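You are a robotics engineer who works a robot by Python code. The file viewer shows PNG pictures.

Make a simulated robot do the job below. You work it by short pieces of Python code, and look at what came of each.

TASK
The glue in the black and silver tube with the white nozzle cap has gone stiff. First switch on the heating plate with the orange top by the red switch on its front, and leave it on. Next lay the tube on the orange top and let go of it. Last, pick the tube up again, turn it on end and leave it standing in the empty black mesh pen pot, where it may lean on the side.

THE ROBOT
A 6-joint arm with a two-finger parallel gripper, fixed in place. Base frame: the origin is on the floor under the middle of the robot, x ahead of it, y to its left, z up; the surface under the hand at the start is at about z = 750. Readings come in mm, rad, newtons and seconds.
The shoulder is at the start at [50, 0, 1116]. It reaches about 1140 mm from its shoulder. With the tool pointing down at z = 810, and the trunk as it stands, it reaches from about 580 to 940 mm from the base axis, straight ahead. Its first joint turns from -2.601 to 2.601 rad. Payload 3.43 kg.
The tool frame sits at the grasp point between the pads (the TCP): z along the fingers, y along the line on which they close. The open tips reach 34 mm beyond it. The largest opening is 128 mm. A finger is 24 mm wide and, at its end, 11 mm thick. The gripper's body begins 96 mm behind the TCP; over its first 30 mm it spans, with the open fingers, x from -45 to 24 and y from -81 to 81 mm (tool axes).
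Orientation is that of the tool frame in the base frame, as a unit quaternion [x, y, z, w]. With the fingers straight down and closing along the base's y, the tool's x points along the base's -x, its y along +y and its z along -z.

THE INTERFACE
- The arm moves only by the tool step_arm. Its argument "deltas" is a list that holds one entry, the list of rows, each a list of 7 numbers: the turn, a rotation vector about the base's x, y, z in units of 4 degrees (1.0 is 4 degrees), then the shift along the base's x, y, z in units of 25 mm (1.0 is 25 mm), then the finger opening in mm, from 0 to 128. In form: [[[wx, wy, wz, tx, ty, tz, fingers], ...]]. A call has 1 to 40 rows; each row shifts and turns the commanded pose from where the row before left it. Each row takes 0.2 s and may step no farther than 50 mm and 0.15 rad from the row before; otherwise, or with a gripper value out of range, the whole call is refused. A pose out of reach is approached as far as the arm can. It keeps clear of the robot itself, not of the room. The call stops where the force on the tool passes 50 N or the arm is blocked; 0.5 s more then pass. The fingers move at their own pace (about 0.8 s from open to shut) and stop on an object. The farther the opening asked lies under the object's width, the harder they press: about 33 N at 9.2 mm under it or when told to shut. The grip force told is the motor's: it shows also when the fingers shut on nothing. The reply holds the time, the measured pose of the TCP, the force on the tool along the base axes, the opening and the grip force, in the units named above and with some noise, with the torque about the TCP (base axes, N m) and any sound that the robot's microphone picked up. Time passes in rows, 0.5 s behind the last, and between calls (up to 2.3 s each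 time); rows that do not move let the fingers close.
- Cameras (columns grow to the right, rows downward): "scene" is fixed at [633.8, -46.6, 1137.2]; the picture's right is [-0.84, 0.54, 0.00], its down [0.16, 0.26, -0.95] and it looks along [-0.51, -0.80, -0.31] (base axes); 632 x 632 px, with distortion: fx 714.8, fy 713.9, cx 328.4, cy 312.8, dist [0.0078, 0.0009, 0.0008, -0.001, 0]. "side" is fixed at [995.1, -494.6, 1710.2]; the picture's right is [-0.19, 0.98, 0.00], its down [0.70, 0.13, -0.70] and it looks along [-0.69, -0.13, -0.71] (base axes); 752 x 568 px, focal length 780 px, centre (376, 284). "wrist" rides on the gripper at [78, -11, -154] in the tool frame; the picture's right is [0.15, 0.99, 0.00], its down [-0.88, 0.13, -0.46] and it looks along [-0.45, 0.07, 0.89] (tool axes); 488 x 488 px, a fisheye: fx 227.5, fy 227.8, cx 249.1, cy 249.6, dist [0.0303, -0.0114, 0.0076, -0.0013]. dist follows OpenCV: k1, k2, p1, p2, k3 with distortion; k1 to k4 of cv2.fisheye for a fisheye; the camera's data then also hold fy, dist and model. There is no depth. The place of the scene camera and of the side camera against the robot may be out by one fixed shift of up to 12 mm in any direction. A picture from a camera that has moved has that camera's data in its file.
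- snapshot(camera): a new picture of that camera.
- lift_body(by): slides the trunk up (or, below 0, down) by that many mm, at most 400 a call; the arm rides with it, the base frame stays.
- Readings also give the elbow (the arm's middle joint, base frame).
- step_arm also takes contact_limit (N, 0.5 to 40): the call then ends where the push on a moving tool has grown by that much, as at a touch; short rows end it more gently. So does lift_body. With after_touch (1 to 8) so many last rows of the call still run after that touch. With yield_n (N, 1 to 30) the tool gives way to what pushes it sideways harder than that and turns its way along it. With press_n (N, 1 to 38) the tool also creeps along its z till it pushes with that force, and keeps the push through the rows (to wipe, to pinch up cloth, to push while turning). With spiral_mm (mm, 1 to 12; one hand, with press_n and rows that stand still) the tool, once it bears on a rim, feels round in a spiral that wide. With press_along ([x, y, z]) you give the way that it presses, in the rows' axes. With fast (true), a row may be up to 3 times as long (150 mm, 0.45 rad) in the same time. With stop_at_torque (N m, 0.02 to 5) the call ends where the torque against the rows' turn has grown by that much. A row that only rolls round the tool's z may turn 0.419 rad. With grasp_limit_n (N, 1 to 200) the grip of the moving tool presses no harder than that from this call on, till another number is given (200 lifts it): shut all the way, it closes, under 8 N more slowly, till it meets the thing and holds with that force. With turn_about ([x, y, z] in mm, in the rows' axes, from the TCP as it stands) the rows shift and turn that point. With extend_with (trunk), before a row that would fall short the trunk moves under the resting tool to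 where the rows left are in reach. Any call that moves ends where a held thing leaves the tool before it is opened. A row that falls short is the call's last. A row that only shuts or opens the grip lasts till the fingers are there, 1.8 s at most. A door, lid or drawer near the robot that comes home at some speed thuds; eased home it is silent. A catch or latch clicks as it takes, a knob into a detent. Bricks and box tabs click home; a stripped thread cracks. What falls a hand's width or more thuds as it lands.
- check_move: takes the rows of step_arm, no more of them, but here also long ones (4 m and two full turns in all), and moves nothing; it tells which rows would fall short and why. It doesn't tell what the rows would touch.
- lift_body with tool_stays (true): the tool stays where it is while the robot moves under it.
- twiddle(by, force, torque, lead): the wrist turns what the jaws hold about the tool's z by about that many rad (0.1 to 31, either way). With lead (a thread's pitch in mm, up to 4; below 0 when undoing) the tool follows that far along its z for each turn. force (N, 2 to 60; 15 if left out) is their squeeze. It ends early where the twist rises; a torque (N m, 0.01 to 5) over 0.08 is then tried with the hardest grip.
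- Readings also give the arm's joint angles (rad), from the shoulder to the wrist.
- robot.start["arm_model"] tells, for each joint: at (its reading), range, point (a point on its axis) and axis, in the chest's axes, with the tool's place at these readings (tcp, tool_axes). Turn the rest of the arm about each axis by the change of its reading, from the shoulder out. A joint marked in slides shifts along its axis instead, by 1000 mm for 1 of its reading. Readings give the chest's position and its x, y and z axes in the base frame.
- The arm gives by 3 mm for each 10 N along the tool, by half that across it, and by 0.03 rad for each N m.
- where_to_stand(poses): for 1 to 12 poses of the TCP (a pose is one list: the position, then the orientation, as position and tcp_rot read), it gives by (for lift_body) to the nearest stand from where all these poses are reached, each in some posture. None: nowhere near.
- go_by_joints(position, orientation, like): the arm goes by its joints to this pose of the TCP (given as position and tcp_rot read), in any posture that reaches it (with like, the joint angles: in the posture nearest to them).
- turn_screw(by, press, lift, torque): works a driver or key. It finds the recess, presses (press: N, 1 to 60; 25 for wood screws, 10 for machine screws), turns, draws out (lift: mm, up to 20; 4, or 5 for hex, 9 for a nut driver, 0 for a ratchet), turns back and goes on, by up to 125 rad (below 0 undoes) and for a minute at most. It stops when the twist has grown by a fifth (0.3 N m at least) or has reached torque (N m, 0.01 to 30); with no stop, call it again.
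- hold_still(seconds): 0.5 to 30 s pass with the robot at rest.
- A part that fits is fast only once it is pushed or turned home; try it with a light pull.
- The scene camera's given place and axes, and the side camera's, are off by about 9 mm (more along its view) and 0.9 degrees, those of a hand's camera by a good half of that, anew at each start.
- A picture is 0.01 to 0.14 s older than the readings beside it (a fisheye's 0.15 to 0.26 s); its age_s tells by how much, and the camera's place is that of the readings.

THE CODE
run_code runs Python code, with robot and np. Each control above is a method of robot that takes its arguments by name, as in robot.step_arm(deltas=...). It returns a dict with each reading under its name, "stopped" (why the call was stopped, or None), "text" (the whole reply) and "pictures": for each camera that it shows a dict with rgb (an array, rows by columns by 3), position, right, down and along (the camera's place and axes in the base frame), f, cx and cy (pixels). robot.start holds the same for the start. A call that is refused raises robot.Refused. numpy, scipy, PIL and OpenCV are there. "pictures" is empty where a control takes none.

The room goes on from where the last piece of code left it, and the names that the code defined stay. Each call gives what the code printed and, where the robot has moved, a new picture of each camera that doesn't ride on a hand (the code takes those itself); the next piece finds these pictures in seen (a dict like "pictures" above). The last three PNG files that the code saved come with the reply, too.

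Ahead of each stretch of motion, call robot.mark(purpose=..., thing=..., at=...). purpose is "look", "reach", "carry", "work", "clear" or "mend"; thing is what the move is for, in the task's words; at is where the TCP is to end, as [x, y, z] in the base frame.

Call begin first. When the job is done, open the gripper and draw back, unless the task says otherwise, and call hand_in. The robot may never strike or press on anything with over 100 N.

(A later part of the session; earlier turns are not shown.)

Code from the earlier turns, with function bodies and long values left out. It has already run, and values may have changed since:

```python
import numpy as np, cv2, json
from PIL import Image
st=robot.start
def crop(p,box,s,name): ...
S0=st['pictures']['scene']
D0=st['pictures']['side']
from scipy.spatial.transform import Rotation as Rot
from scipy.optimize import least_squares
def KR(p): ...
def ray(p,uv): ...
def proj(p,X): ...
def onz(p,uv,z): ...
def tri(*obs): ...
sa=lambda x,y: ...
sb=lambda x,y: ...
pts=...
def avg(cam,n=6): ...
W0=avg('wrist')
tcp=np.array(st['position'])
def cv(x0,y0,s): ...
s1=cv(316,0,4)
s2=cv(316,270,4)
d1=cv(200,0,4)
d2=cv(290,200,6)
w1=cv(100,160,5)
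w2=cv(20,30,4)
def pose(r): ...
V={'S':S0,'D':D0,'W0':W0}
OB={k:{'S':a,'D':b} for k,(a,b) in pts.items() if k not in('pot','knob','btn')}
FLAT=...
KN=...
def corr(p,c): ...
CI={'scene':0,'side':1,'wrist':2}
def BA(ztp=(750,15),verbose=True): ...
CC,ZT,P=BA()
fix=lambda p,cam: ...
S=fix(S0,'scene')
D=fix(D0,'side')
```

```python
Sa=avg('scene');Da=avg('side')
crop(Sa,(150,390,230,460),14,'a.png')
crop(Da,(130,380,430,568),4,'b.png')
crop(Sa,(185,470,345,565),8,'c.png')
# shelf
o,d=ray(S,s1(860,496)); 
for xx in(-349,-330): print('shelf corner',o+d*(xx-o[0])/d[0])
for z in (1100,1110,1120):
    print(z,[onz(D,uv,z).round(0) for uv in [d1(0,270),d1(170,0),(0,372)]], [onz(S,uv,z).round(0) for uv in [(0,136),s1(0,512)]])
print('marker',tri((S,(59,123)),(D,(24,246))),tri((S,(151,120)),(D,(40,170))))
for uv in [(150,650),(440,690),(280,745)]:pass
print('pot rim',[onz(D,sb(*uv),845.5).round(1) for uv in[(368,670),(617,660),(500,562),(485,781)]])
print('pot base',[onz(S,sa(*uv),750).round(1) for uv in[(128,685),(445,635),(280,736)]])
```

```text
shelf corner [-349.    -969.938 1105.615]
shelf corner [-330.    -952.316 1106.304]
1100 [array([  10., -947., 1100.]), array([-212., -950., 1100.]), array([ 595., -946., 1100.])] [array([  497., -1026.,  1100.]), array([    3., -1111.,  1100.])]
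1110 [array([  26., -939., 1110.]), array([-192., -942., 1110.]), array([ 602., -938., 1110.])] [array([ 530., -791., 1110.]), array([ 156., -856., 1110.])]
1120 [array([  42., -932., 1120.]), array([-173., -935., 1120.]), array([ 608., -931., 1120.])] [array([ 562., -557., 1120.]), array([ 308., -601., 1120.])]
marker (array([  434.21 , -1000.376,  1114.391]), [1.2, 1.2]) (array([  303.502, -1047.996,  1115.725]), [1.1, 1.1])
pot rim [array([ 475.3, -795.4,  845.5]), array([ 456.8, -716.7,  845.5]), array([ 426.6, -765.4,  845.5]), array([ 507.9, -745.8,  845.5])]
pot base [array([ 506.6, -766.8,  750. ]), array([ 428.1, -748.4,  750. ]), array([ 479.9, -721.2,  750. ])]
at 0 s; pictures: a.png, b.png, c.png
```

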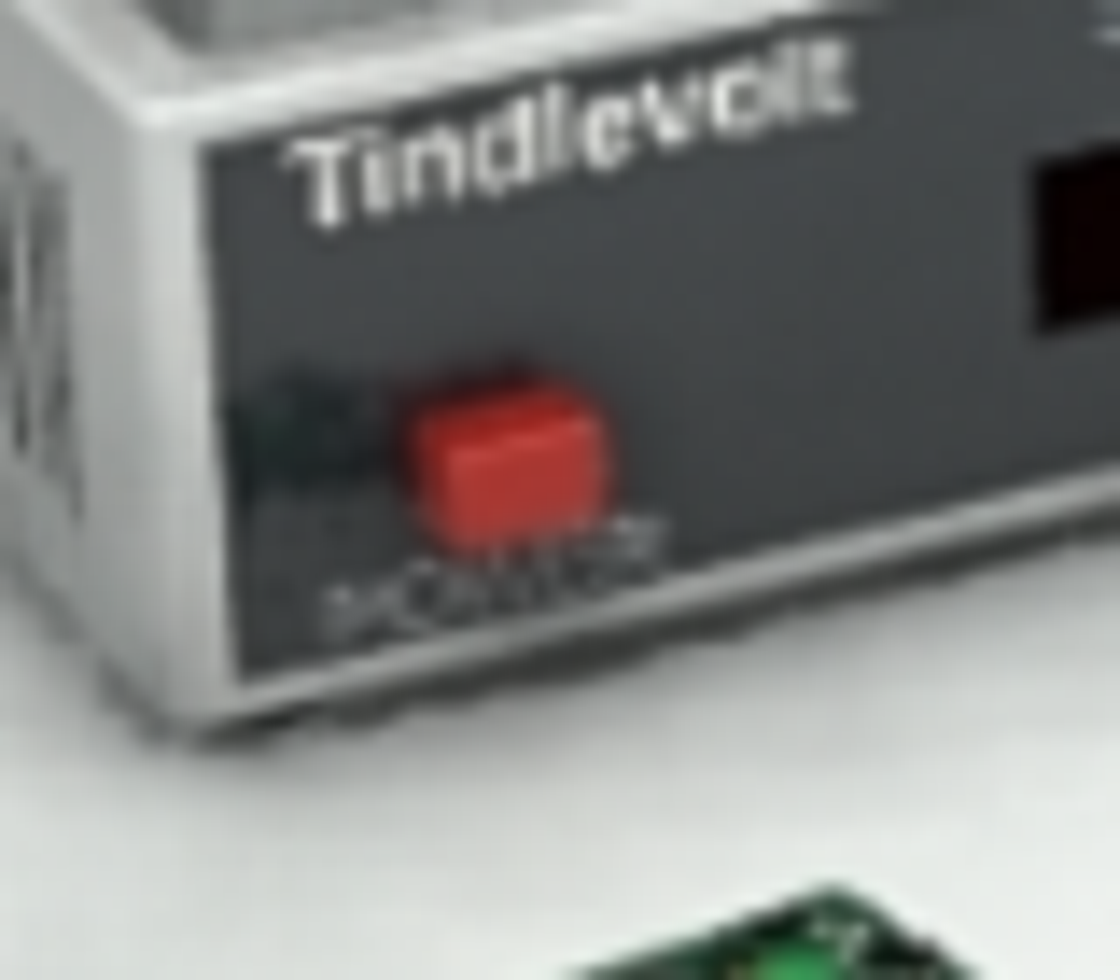

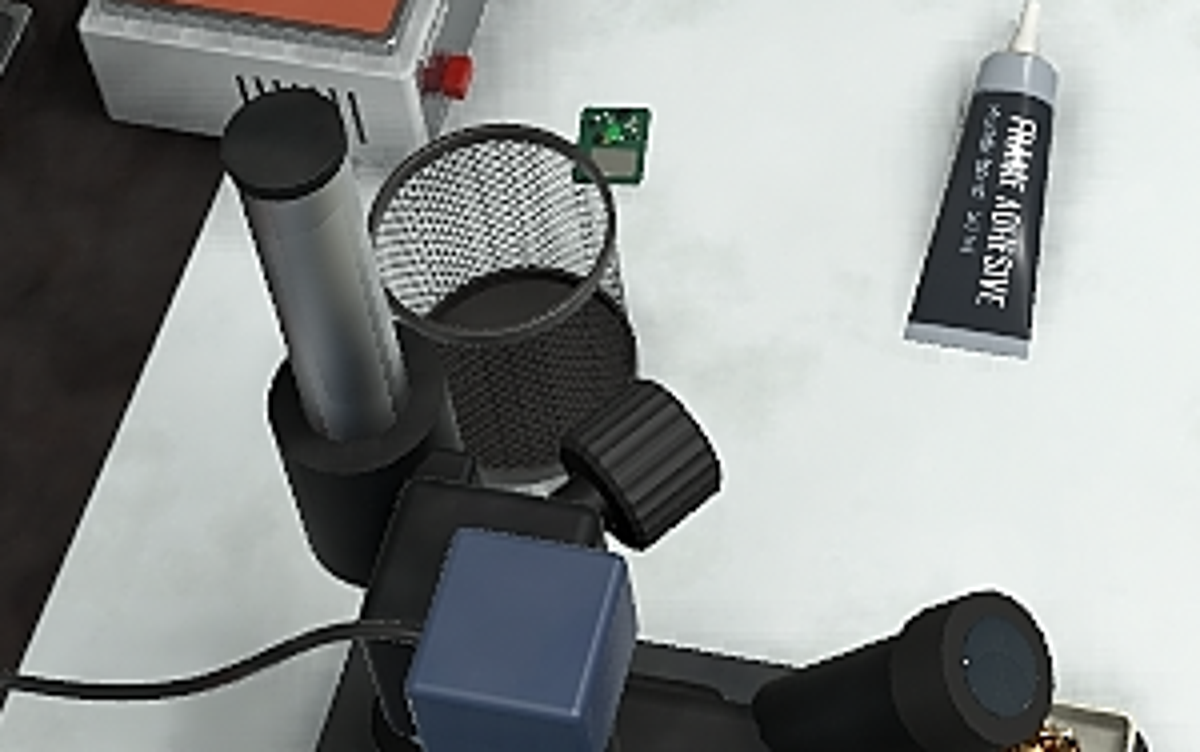

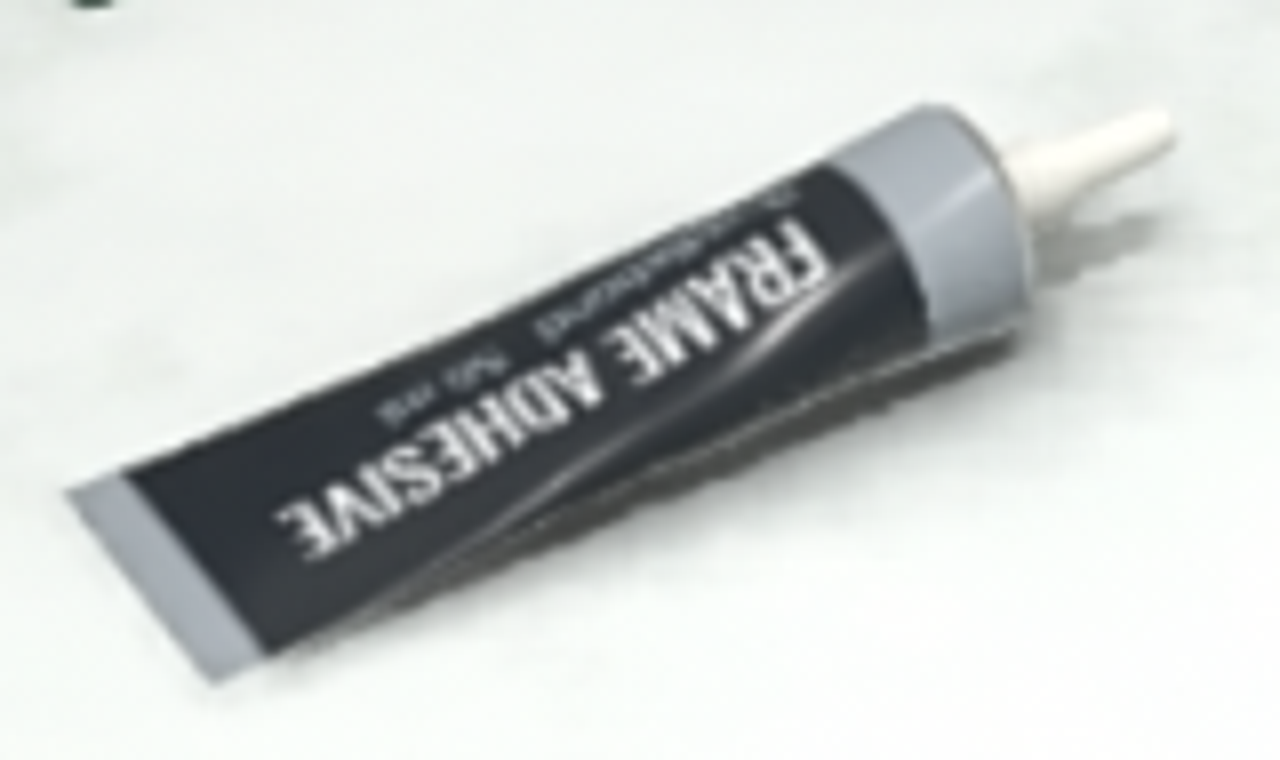

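```python
from scipy.spatial.transform import Slerp, RotationSpline
from scipy.interpolate import PchipInterpolator
R0=Rot.from_quat([0,1,0,0])
RX=lambda a:Rot.from_euler('x',a,degrees=True);RY=lambda a:Rot.from_euler('y',a,degrees=True);RZ=lambda a:Rot.from_euler('z',a,degrees=True)
def path(wps,vmax=38,wmax=.125,nmin=3):
    ps=np.array([w[0] for w in wps],float);rs=Rot.concatenate([w[1] for w in wps]);fs=[w[2] for w in wps]
    L=np.r_[0,np.cumsum([max(np.linalg.norm(ps[i+1]-ps[i])/vmax,(rs[i+1]*rs[i].inv()).magnitude()/wmax,1e-3) for i in range(len(wps)-1)])]
    fp=PchipInterpolator(L,ps);fr=Slerp(L,rs)
    n=max(nmin,int(np.ceil(L[-1]))+3)
    v=np.minimum(1,np.minimum(np.arange(n)+.6,np.arange(n)[::-1]+.4)/3);u=np.clip(np.r_[0,np.cumsum(v)]/v.sum()*L[-1],0,L[-1])
    P_=fp(u);R_=fr(u);F=np.interp(u,L,fs)
    rows=[[*map(float,(R_[i+1]*R_[i].inv()).as_rotvec()/np.radians(4)),*map(float,(P_[i+1]-P_[i])/25),float(F[i+1])] for i in range(n)]
    return rows,P_,R_
def show(r):
    print({k:v for k,v in r.items() if k not in('pictures','text','chest axes','elbow')})
am=st['arm_model']
def FK(q):
    p=np.array(am['tcp']);R=Rot.from_matrix(np.array(am['tool_axes']).T)
    for i in range(6,-1,-1):
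        a=np.array(am['axis'][i]);d=q[i]-am['at'][i]
        if am['slides'][i]: p=p+a*d*1000
        else:
            T=Rot.from_rotvec(a*d);o=np.array(am['point'][i]);p=o+T.apply(p-o);R=T*R
    return p+st['chest position'],R
def IK(p,R,q0):
    f=lambda q:np.r_[(FK(q)[0]-p)/300,(FK(q)[1]*R.inv()).as_rotvec(),1e-3*(q-q0)]
    return least_squares(f,q0).x
sz=cv(150,390,14)
BTN=tri((S,sz(530,487)),(D,sb(469,517)));print(BTN);BTN=BTN[0]
print('housing corner',tri((S,sz(160,115)),(D,sb(412,512))))
dm=cv(130,380,4)
for z in(950,1000,1050,1100,1150): print(z,'post',onz(D,dm(285,140),z).round(),'knob',onz(D,dm(650,385),z).round(),onz(D,dm(718,470),z).round(),'eye',onz(D,dm(995,665),z).round())
print('mic base',onz(S,(17,493),762),onz(S,(57,590),762))
Rb=RX(-40)*R0; print(Rb.as_matrix().T)
edge=Rb.apply([0,-10,33]); Tb=BTN-edge; print(Tb)
Rp=RY(-38)*R0; print(Rp.as_matrix().T)
q=np.array(am['at'])
for nm,p,R in[('btn',Tb,Rb),('pick',[312,-608,787],Rp),('plate',[250,-855,858],RZ(-15)*Rp),('mid',[380,-790,980],RZ(45)*R0),('pot90',[467,-740,980],RZ(90)*RY(78)*Rp),('pot105',[462,-740,980],RZ(105)*RY(78)*Rp),('pot105',[462,-740,875],RZ(105)*RY(78)*Rp)]:
    q=IK(np.array(p,float),R,q);print(nm,q,'wrist',p-246*R.apply([0,0,1]))
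p0,r0=pose(st)
rows,P_,R_=path([(p0,r0,128),([230,-670,915],RX(-28)*R0,20),(Tb+[0,45,22],Rb,0)])
print(len(rows),robot.check_move(deltas=[rows])['text'])
```

```text
(array([ 363.584, -804.524,  775.194]), [0.1, 0.1])
housing corner (array([ 390.411, -812.496,  812.351]), [0.3, 0.3])
950 post [ 513. -793.  950.] knob [ 572. -667.  950.] [ 593. -642.  950.] eye [ 634. -559.  950.]
1000 post [ 544. -773. 1000.] knob [ 599. -655. 1000.] [ 620. -632. 1000.] eye [ 658. -554. 1000.]
1050 post [ 576. -753. 1050.] knob [ 627. -644. 1050.] [ 646. -622. 1050.] eye [ 681. -550. 1050.]
1100 post [ 608. -733. 1100.] knob [ 655. -632. 1100.] [ 672. -612. 1100.] eye [ 705. -546. 1100.]
1150 post [ 639. -714. 1150.] knob [ 683. -621. 1150.] [ 698. -603. 1150.] eye [ 728. -541. 1150.]
mic base [ 557.866 -769.843  762.   ] [ 556.271 -593.733  762.   ]
[[-1.     0.    -0.   ]
 [ 0.     0.766 -0.643]
 [ 0.    -0.643 -0.766]]
[ 363.584 -775.652  794.045]
[[-0.788  0.    -0.616]
 [ 0.     1.     0.   ]
 [ 0.616  0.    -0.788]]
btn [ 1.101  1.382  0.     0.185 -0.424 -0.786 -0.891] wrist [ 363.584 -617.526  982.492]
pick [ 1.391  1.357  0.     0.112  0.682 -1.292 -1.563] wrist [ 160.547 -608.     980.851]
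plate [ 1.505  1.494  0.     0.3    0.648 -1.31  -1.356] wrist [ 103.708 -815.801 1051.851]
mid [ 1.175  1.7    0.     0.343  0.    -1.7   -1.96 ] wrist [ 380. -790. 1226.]
pot90 [ 0.949  1.645  0.     0.198 -0.436 -1.088 -2.426] wrist [ 467.    -581.874 1168.447]
pot105 [ 1.007  1.648  0.     0.177 -0.231 -0.985 -2.778] wrist [ 421.074 -587.262 1168.447]
pot105 [ 1.007  1.497  0.     0.176 -0.26  -0.838 -2.731] wrist [ 421.074 -587.262 1063.447]
18 every row is in reach
at 0 s; pictures: scene, side
```

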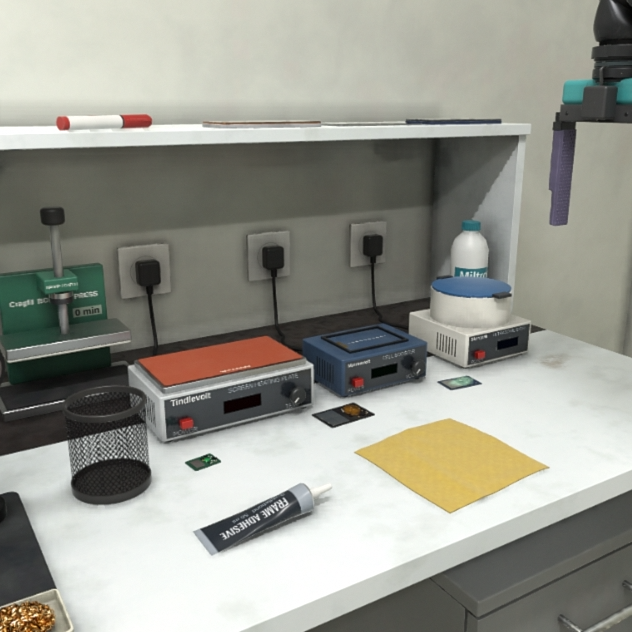

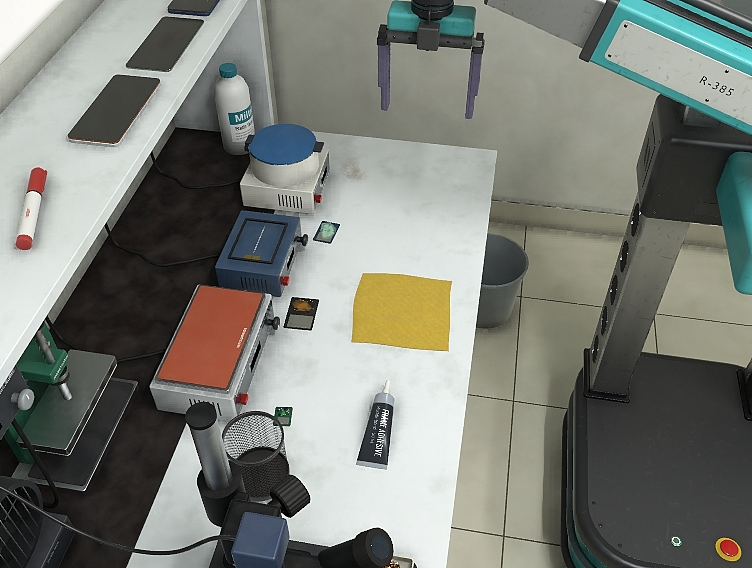

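```python
robot.mark(purpose='reach',thing='red switch of the heating plate with the orange top',at=[float(v) for v in Tb.round()])
rows,P_,R_=path([(p0,r0,128),([230,-670,915],RX(-28)*R0,0),(Tb+[0,35,16],Rb,0)])
r=robot.step_arm(deltas=[rows]);show(r);r1=r
cmd=(P_[-1],R_[-1]);print(cmd[0],cmd[1].as_quat())
W1=avg('wrist');S1=avg('scene');D1=avg('side')
crop(W1,(0,0,488,488),2,'a.png');crop(S1,(130,340,290,480),8,'b.png');crop(D1,(190,320,350,460),8,'c.png')
```

```text
{'stopped': None, 't': 4.2, 'position': [364.6, -741.8, 810.1], 'tcp_rot': [0.001, 0.94, -0.342, 0.0], 'ft_force': [0.0, 0.1, -0.8], 'torque': [-0.02, -0.01, -0.01], 'width': 0.0, 'gripper_force': 26.2, 'joint angles': [1.077, 1.398, 0.0, 0.152, -0.433, -0.812, -0.869], "joints allow a turn about the tool's z of": [3.84, -2.094], 'trunk travel left (down, up)': [-591.0, 119.0], 'chest position': [-0.2, -0.1, 1114.8]}
[ 363.584 -740.652  810.045] [ 0.     0.94  -0.342  0.   ]
at 4 s; pictures: scene, side, a.png, b.png, c.png
```

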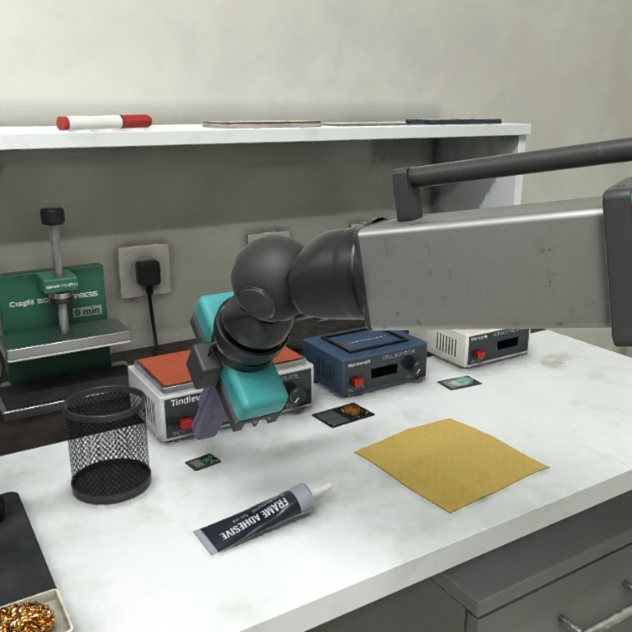

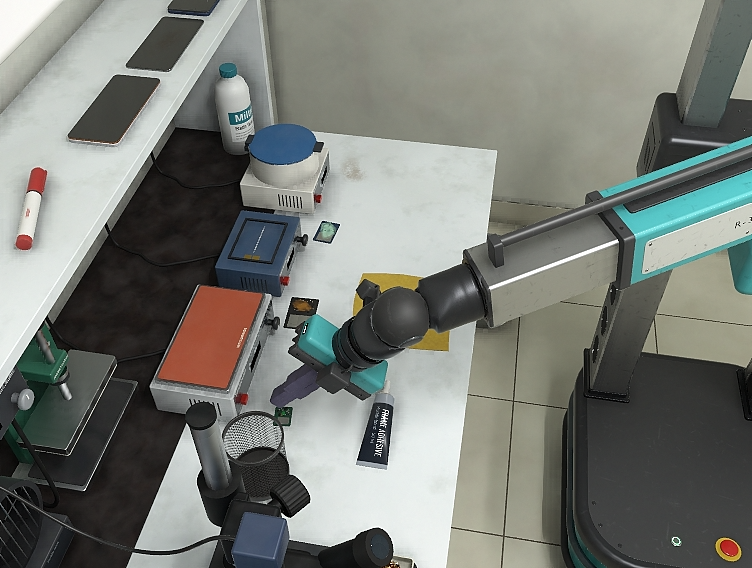

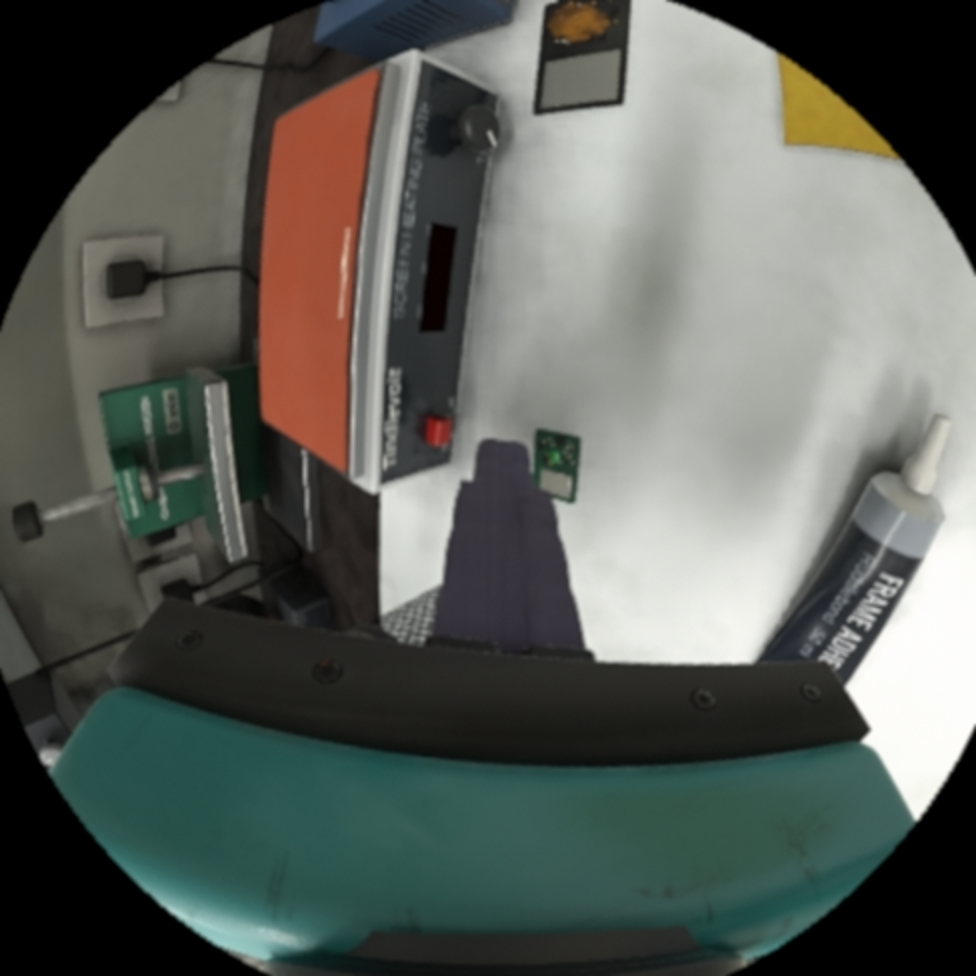

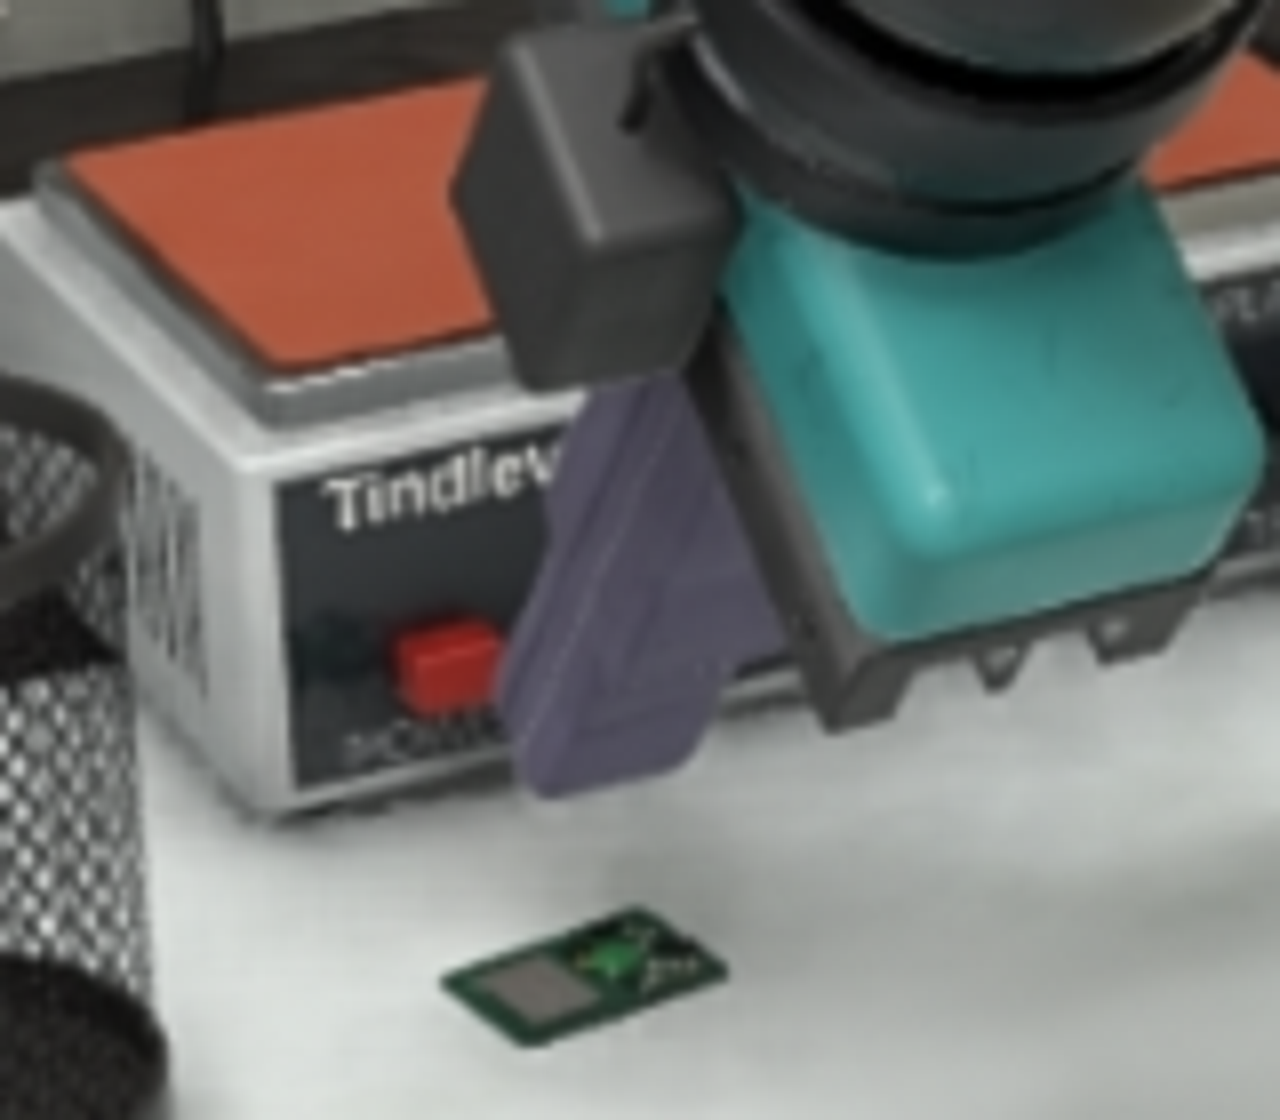

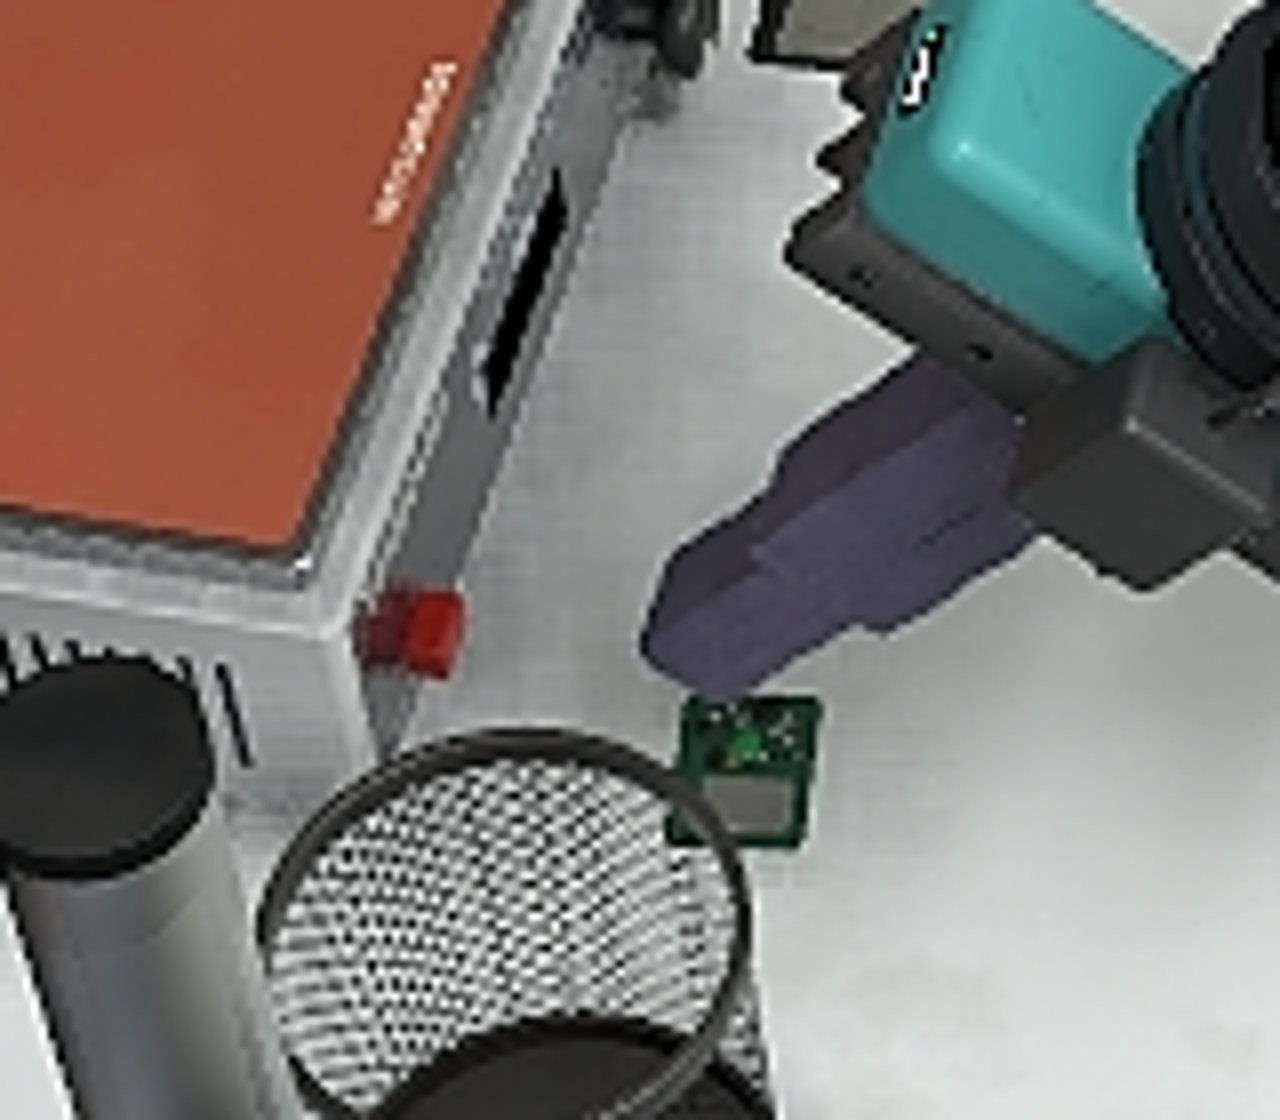

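```python
p1,rr1=pose(r1)
s3=cv(130,340,8);d3=cv(190,320,8);w3=cv(0,0,2)
X,e=tri((S,s3(497,695)),(D,d3(640,648)));print(X,e,rr1.inv().apply(X-p1))
X,e=tri((S,s3(540,798)),(D,d3(728,703)));print(X,e,rr1.inv().apply(X-p1))
W1['cam']='wrist';V['W1']=W1
for k,uv in dict(orFL=(346,472),orBL=(263,417),orBR=(275,123),orFR=(379,68),tip=(943,417),pcb1=(575,503),pcb2=(581,435),pcb3=(536,428),card1=(534,114),card2=(623,104),cloth=(785,144)).items():
    print(k,(proj(fix(W1,'wrist'),P[k])+.25)*2,uv);OB[k]['W1']=w3(*uv)
OB['btn']={'S':sz(530,487),'D':sb(469,517),'W1':w3(443,431)}
CC,ZT,P=BA()
S=fix(S0,'scene');D=fix(D0,'side')
def over(p,cam,box,s,name,lines):
    im=Image.fromarray(p['rgb']).crop(box); im=np.array(im.resize((im.width*s,im.height*s),Image.BICUBIC)); c=fix(p,cam)
    for L in lines:
        uv=(np.atleast_2d(proj(c,L))-box[:2]+.5)*s-.5
        if len(uv)==1: cv2.circle(im,tuple(int(v) for v in uv[0].round()),3,(0,255,255),-1)
        else: cv2.polylines(im,[uv.round().astype(np.int32)],False,(0,255,0),1,cv2.LINE_AA)
    Image.fromarray(im).save(name)
tipq=p1+rr1.apply([[12,11,34],[12,-11,34],[-12,-11,34],[-12,11,34],[12,11,34]])
over(S1,'scene',(160,390,250,470),12,'a.png',[tipq,P['btn']]);over(D1,'side',(225,360,315,440),12,'b.png',[tipq,P['btn']]);over(W1,'wrist',(190,180,310,280),9,'c.png',[tipq,P['btn']])
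```

```text
[ 371.812 -766.279  790.631] [0.8, 0.8] [-7.245 -6.232 30.643]
[ 373.06  -750.271  781.13 ] [0.1, 0.1] [-8.457 12.141 27.634]
orFL [348.084 479.442] (346, 472)
orBL [263.018 421.413] (263, 417)
orBR [276.32  117.987] (275, 123)
orFR [382.679  62.948] (379, 68)
tip [953.085 416.167] (943, 417)
pcb1 [580.849 509.4  ] (575, 503)
pcb2 [586.173 443.343] (581, 435)
pcb3 [540.038 432.818] (536, 428)
card1 [540.545 113.591] (534, 114)
card2 [630.262 102.95 ] (623, 104)
cloth [795.899 143.548] (785, 144)
cost 32.28060184760372 218 max 1.9829756277051165 zt 749.0527424847287 0.947961349287712
[[-11.986  -7.105  13.709  -0.024   0.005   0.005]
 [ -4.285  -3.661  -4.943   0.009  -0.005  -0.01 ]
 [ -0.532  -2.197   5.064   0.002   0.004  -0.009]]
orFL [ 380.7 -829.2  819.9] [0.9 1.3 1. ]
orBL [ 379.9 -932.   820.1] [0.9 1.6 1.1]
orBR [ 193.6 -933.1  820.3] [1.  1.5 1.1]
orFR [ 193.5 -828.7  820.3] [0.9 1.2 1.1]
tip [ 288.  -610.8  767.4] [0.8 0.8 1.1]
crimp1 [ 427.9 -633.   750.4] [1.2 1.3 1.4]
crimp2 [ 428.3 -588.9  751.1] [1.2 1.2 1.4]
pcb1 [ 381.  -741.   750.2] [0.9 1.1 1.1]
pcb2 [ 348.1 -746.1  750. ] [0.9 1.1 1.1]
pcb3 [ 352.4 -770.9  750.2] [0.8 1.1 1.1]
card1 [ 197.9 -799.2  750.4] [0.9 1.1 1.1]
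card2 [ 195.7 -753.1  750.4] [0.8 1.  1.1]
card3 [ 130.2 -803.2  750.7] [1.  1.1 1.1]
cloth [ 209.2 -683.8  750.9] [0.8 0.8 1.1]
card4 [ 126.6 -757.1  750.6] [1.  1.1 1.1]
cloth2 [  53.3 -695.6  751.3] [1.  1.  1.1]
cloth3 [  44.7 -539.6  750.6] [1.1 0.9 1. ]
cloth4 [ 200.5 -528.3  750.5] [1.1 0.9 1.1]
g1 [ -16.3 -801.6  750.2] [1.  1.1 1.1]
g2 [ -70.9 -796.4  750.7] [1.  1.1 1.1]
g3 [ -67.2 -761.8  750.7] [1.  1.1 1.1]
g4 [ -11.6 -767.6  750.7] [1.4 1.3 1.2]
tc [-350.5 -489.8  749. ] [1.4 1.4 1.3]
tm [-350.4 -893.1  749.3] [1.6 1.9 1.3]
wb [-106.1 -808.3  773.4] [1.  1.1 1.2]
wtop [ -82.7 -815.9  806.2] [1.  1.1 1.1]
cap [ -269.5 -1017.2   934.9] [2.5 2.  1.6]
btn [ 362.3 -809.9  773.7] [0.8 1.2 1.2]
at 4 s; pictures: a.png, b.png, c.png
```

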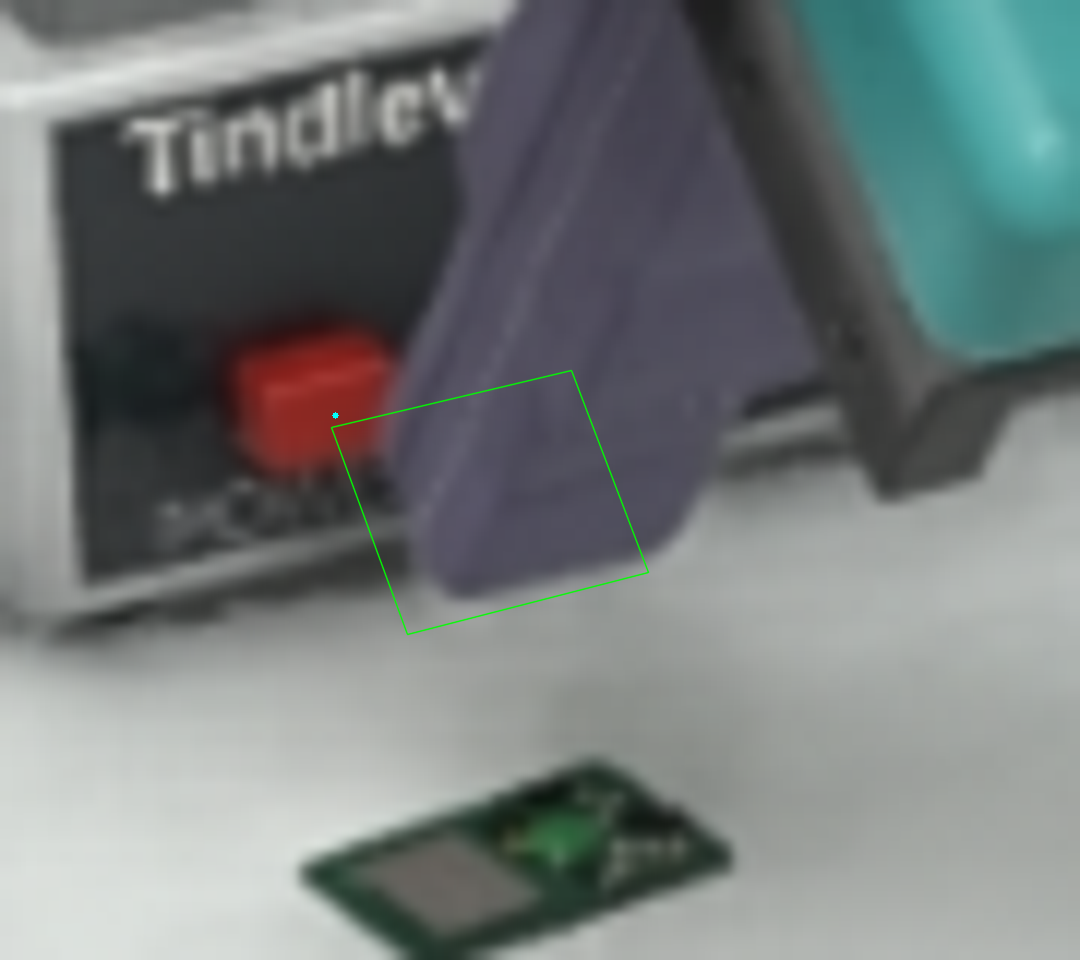

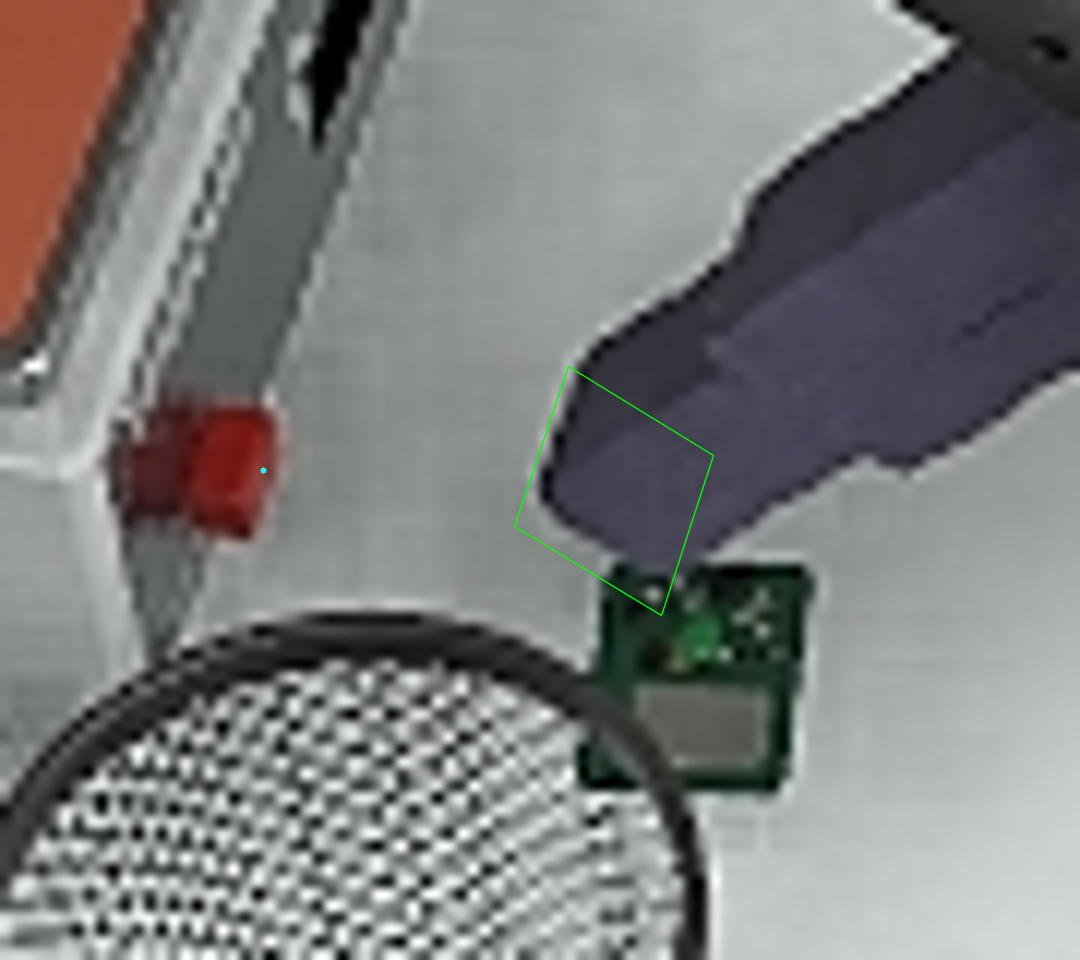

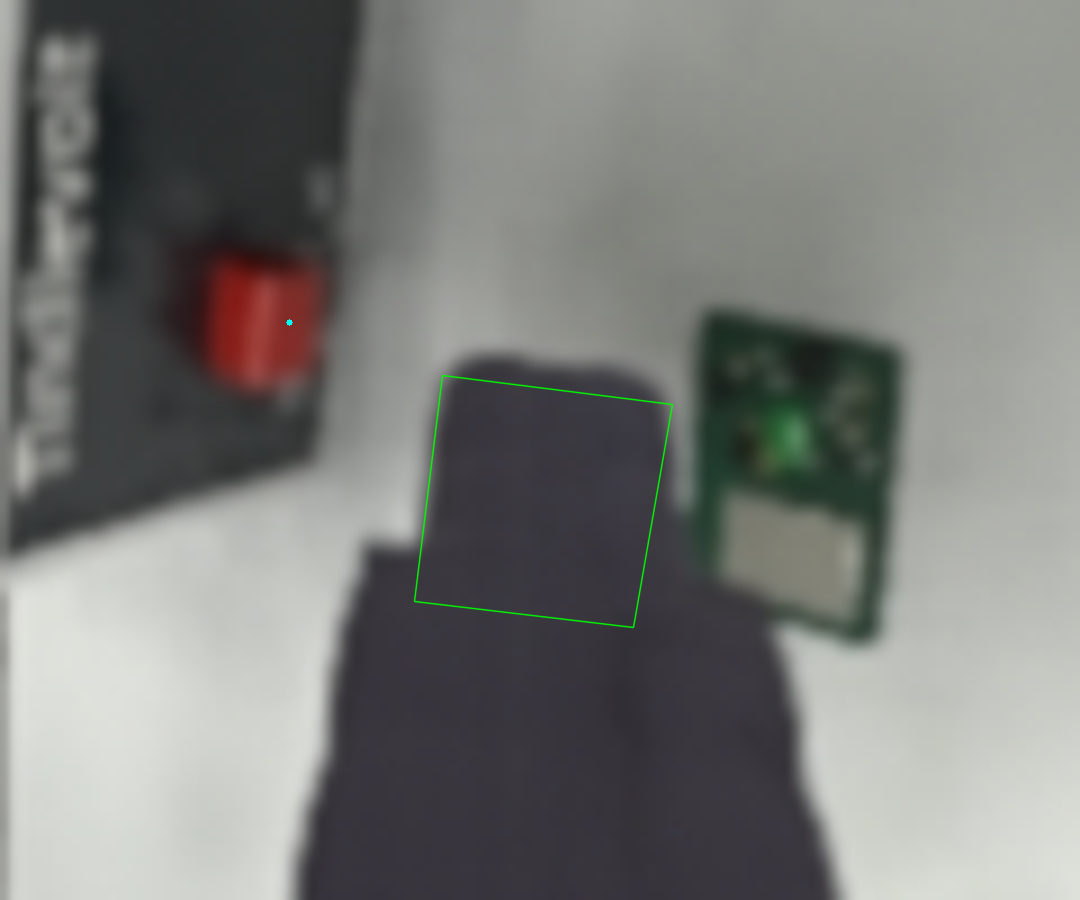

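```python
Tb=np.array([363.5,-780,793.])
rows,P_,R_=path([(cmd[0],cmd[1],0),(Tb+[0,8,0],Rb,0)],vmax=25)
r=robot.step_arm(deltas=[rows]);show(r)
robot.mark(purpose='work',thing='red switch of the heating plate with the orange top',at=[363.5,-785,793])
rows=[[0,0,0,0,-3/25,0,0]]*2+[[0,0,0,0,-1.3/25,0,0]]*9+[[0,0,0,0,8/25,0,0],[0,0,0,0,14/25,5/25,0]]
r=robot.step_arm(deltas=[rows],contact_limit=7,after_touch=2);print(r['text'])
W2=avg('wrist',2);crop(W2,(0,0,488,488),2,'a.png')
```

```text
{'stopped': None, 't': 5.6, 'position': [364.5, -770.8, 793.6], 'tcp_rot': [0.001, 0.94, -0.342, 0.0], 'ft_force': [-0.2, -0.7, -0.3], 'torque': [0.05, 0.0, -0.02], 'width': 0.0, 'gripper_force': 25.4, 'joint angles': [1.098, 1.381, 0.0, 0.182, -0.424, -0.787, -0.887], "joints allow a turn about the tool's z of": [3.84, -2.094], 'trunk travel left (down, up)': [-591.0, 119.0], 'chest position': [-0.2, -0.1, 1114.8]}
t: 8.4
position: [365.1, -758.1, 798.6]
tcp_rot: [0.001, 0.94, -0.342, -0.001]
ft_force: [0.5, 0.0, -1.0]
torque: [-0.01, 0.0, -0.01]
width: 0.0
gripper_force: 25.8
joint angles: [1.087, 1.384, 0.0, 0.169, -0.435, -0.796, -0.873]
elbow: [318.3, -511.7, 1005.7]
joints allow a turn about the tool's z of: [3.84, -2.094]
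a touch in row 7; it went on from row 12
trunk travel left (down, up): [-591.0, 119.0]
chest position: [-0.2, -0.2, 1114.8]
chest axes: [[1.0, -0.0003, 0.0001], [0.0003, 1.0, 0.0001], [-0.0001, -0.0001, 1.0]]
at 8 s; pictures: scene, side, a.png
```

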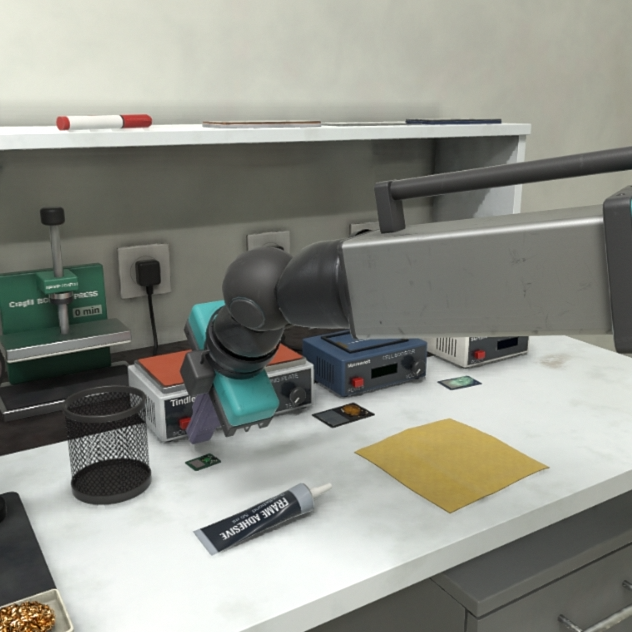

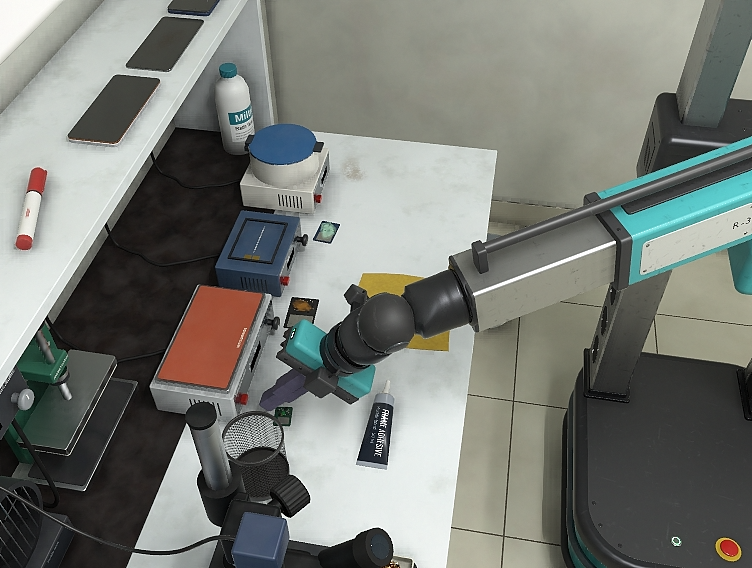

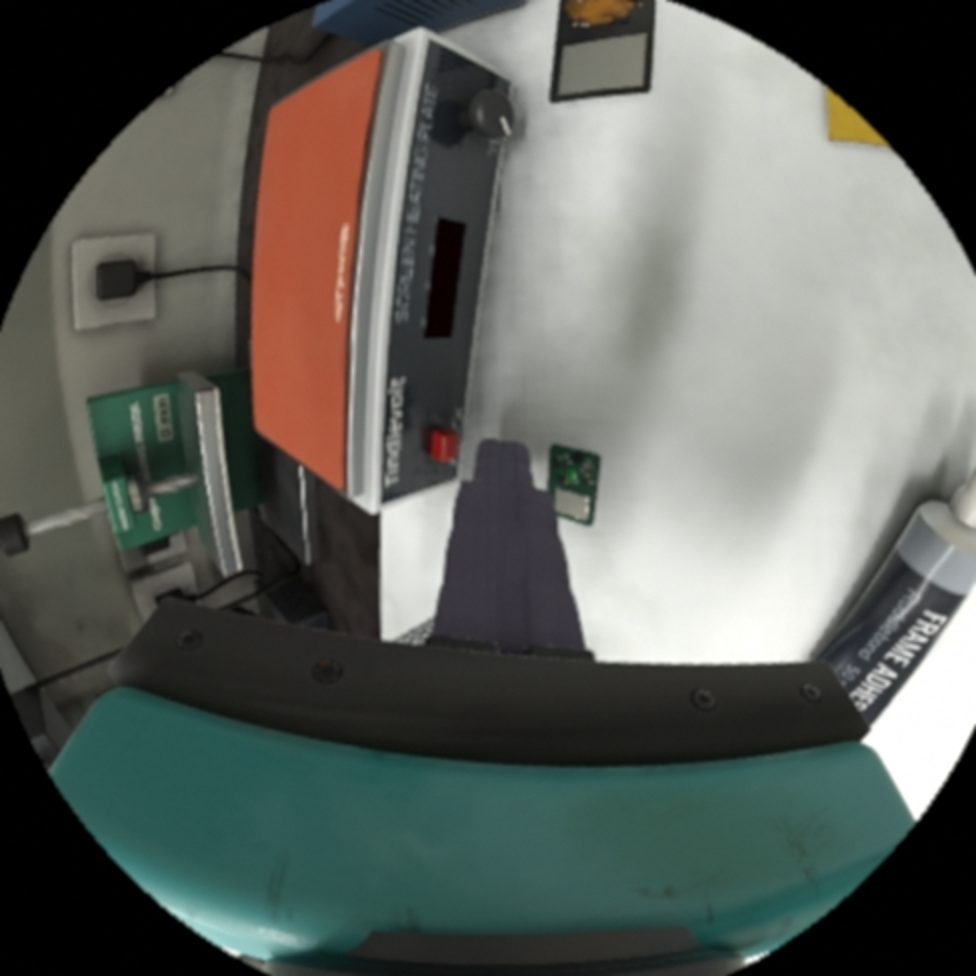

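```python
r2=r
W2=avg('wrist',10);S2=avg('scene',8);D2=avg('side',8)
def side_by(ps,boxes,s,name):
    ims=[Image.fromarray(p['rgb']).crop(b) for p,b in zip(ps,boxes)]
    Image.fromarray(np.hstack([np.array(i.resize((i.width*s,i.height*s),Image.LANCZOS)) for i in ims])).save(name)
side_by([W1,W2],[(190,100,260,250)]*2,8,'a.png')
side_by([Sa,S2],[(150,390,210,450)]*2,11,'b.png')
side_by([Da,D2],[(220,370,280,430)]*2,11,'c.png')
print((proj(fix(W2,'wrist'),[P['btn'],P['orFL'],P['orFR']])+.25)*2)
```

```text
[[452.225 443.376]
 [345.771 488.6  ]
 [384.817  44.228]]
at 8 s; pictures: a.png, b.png, c.png
```

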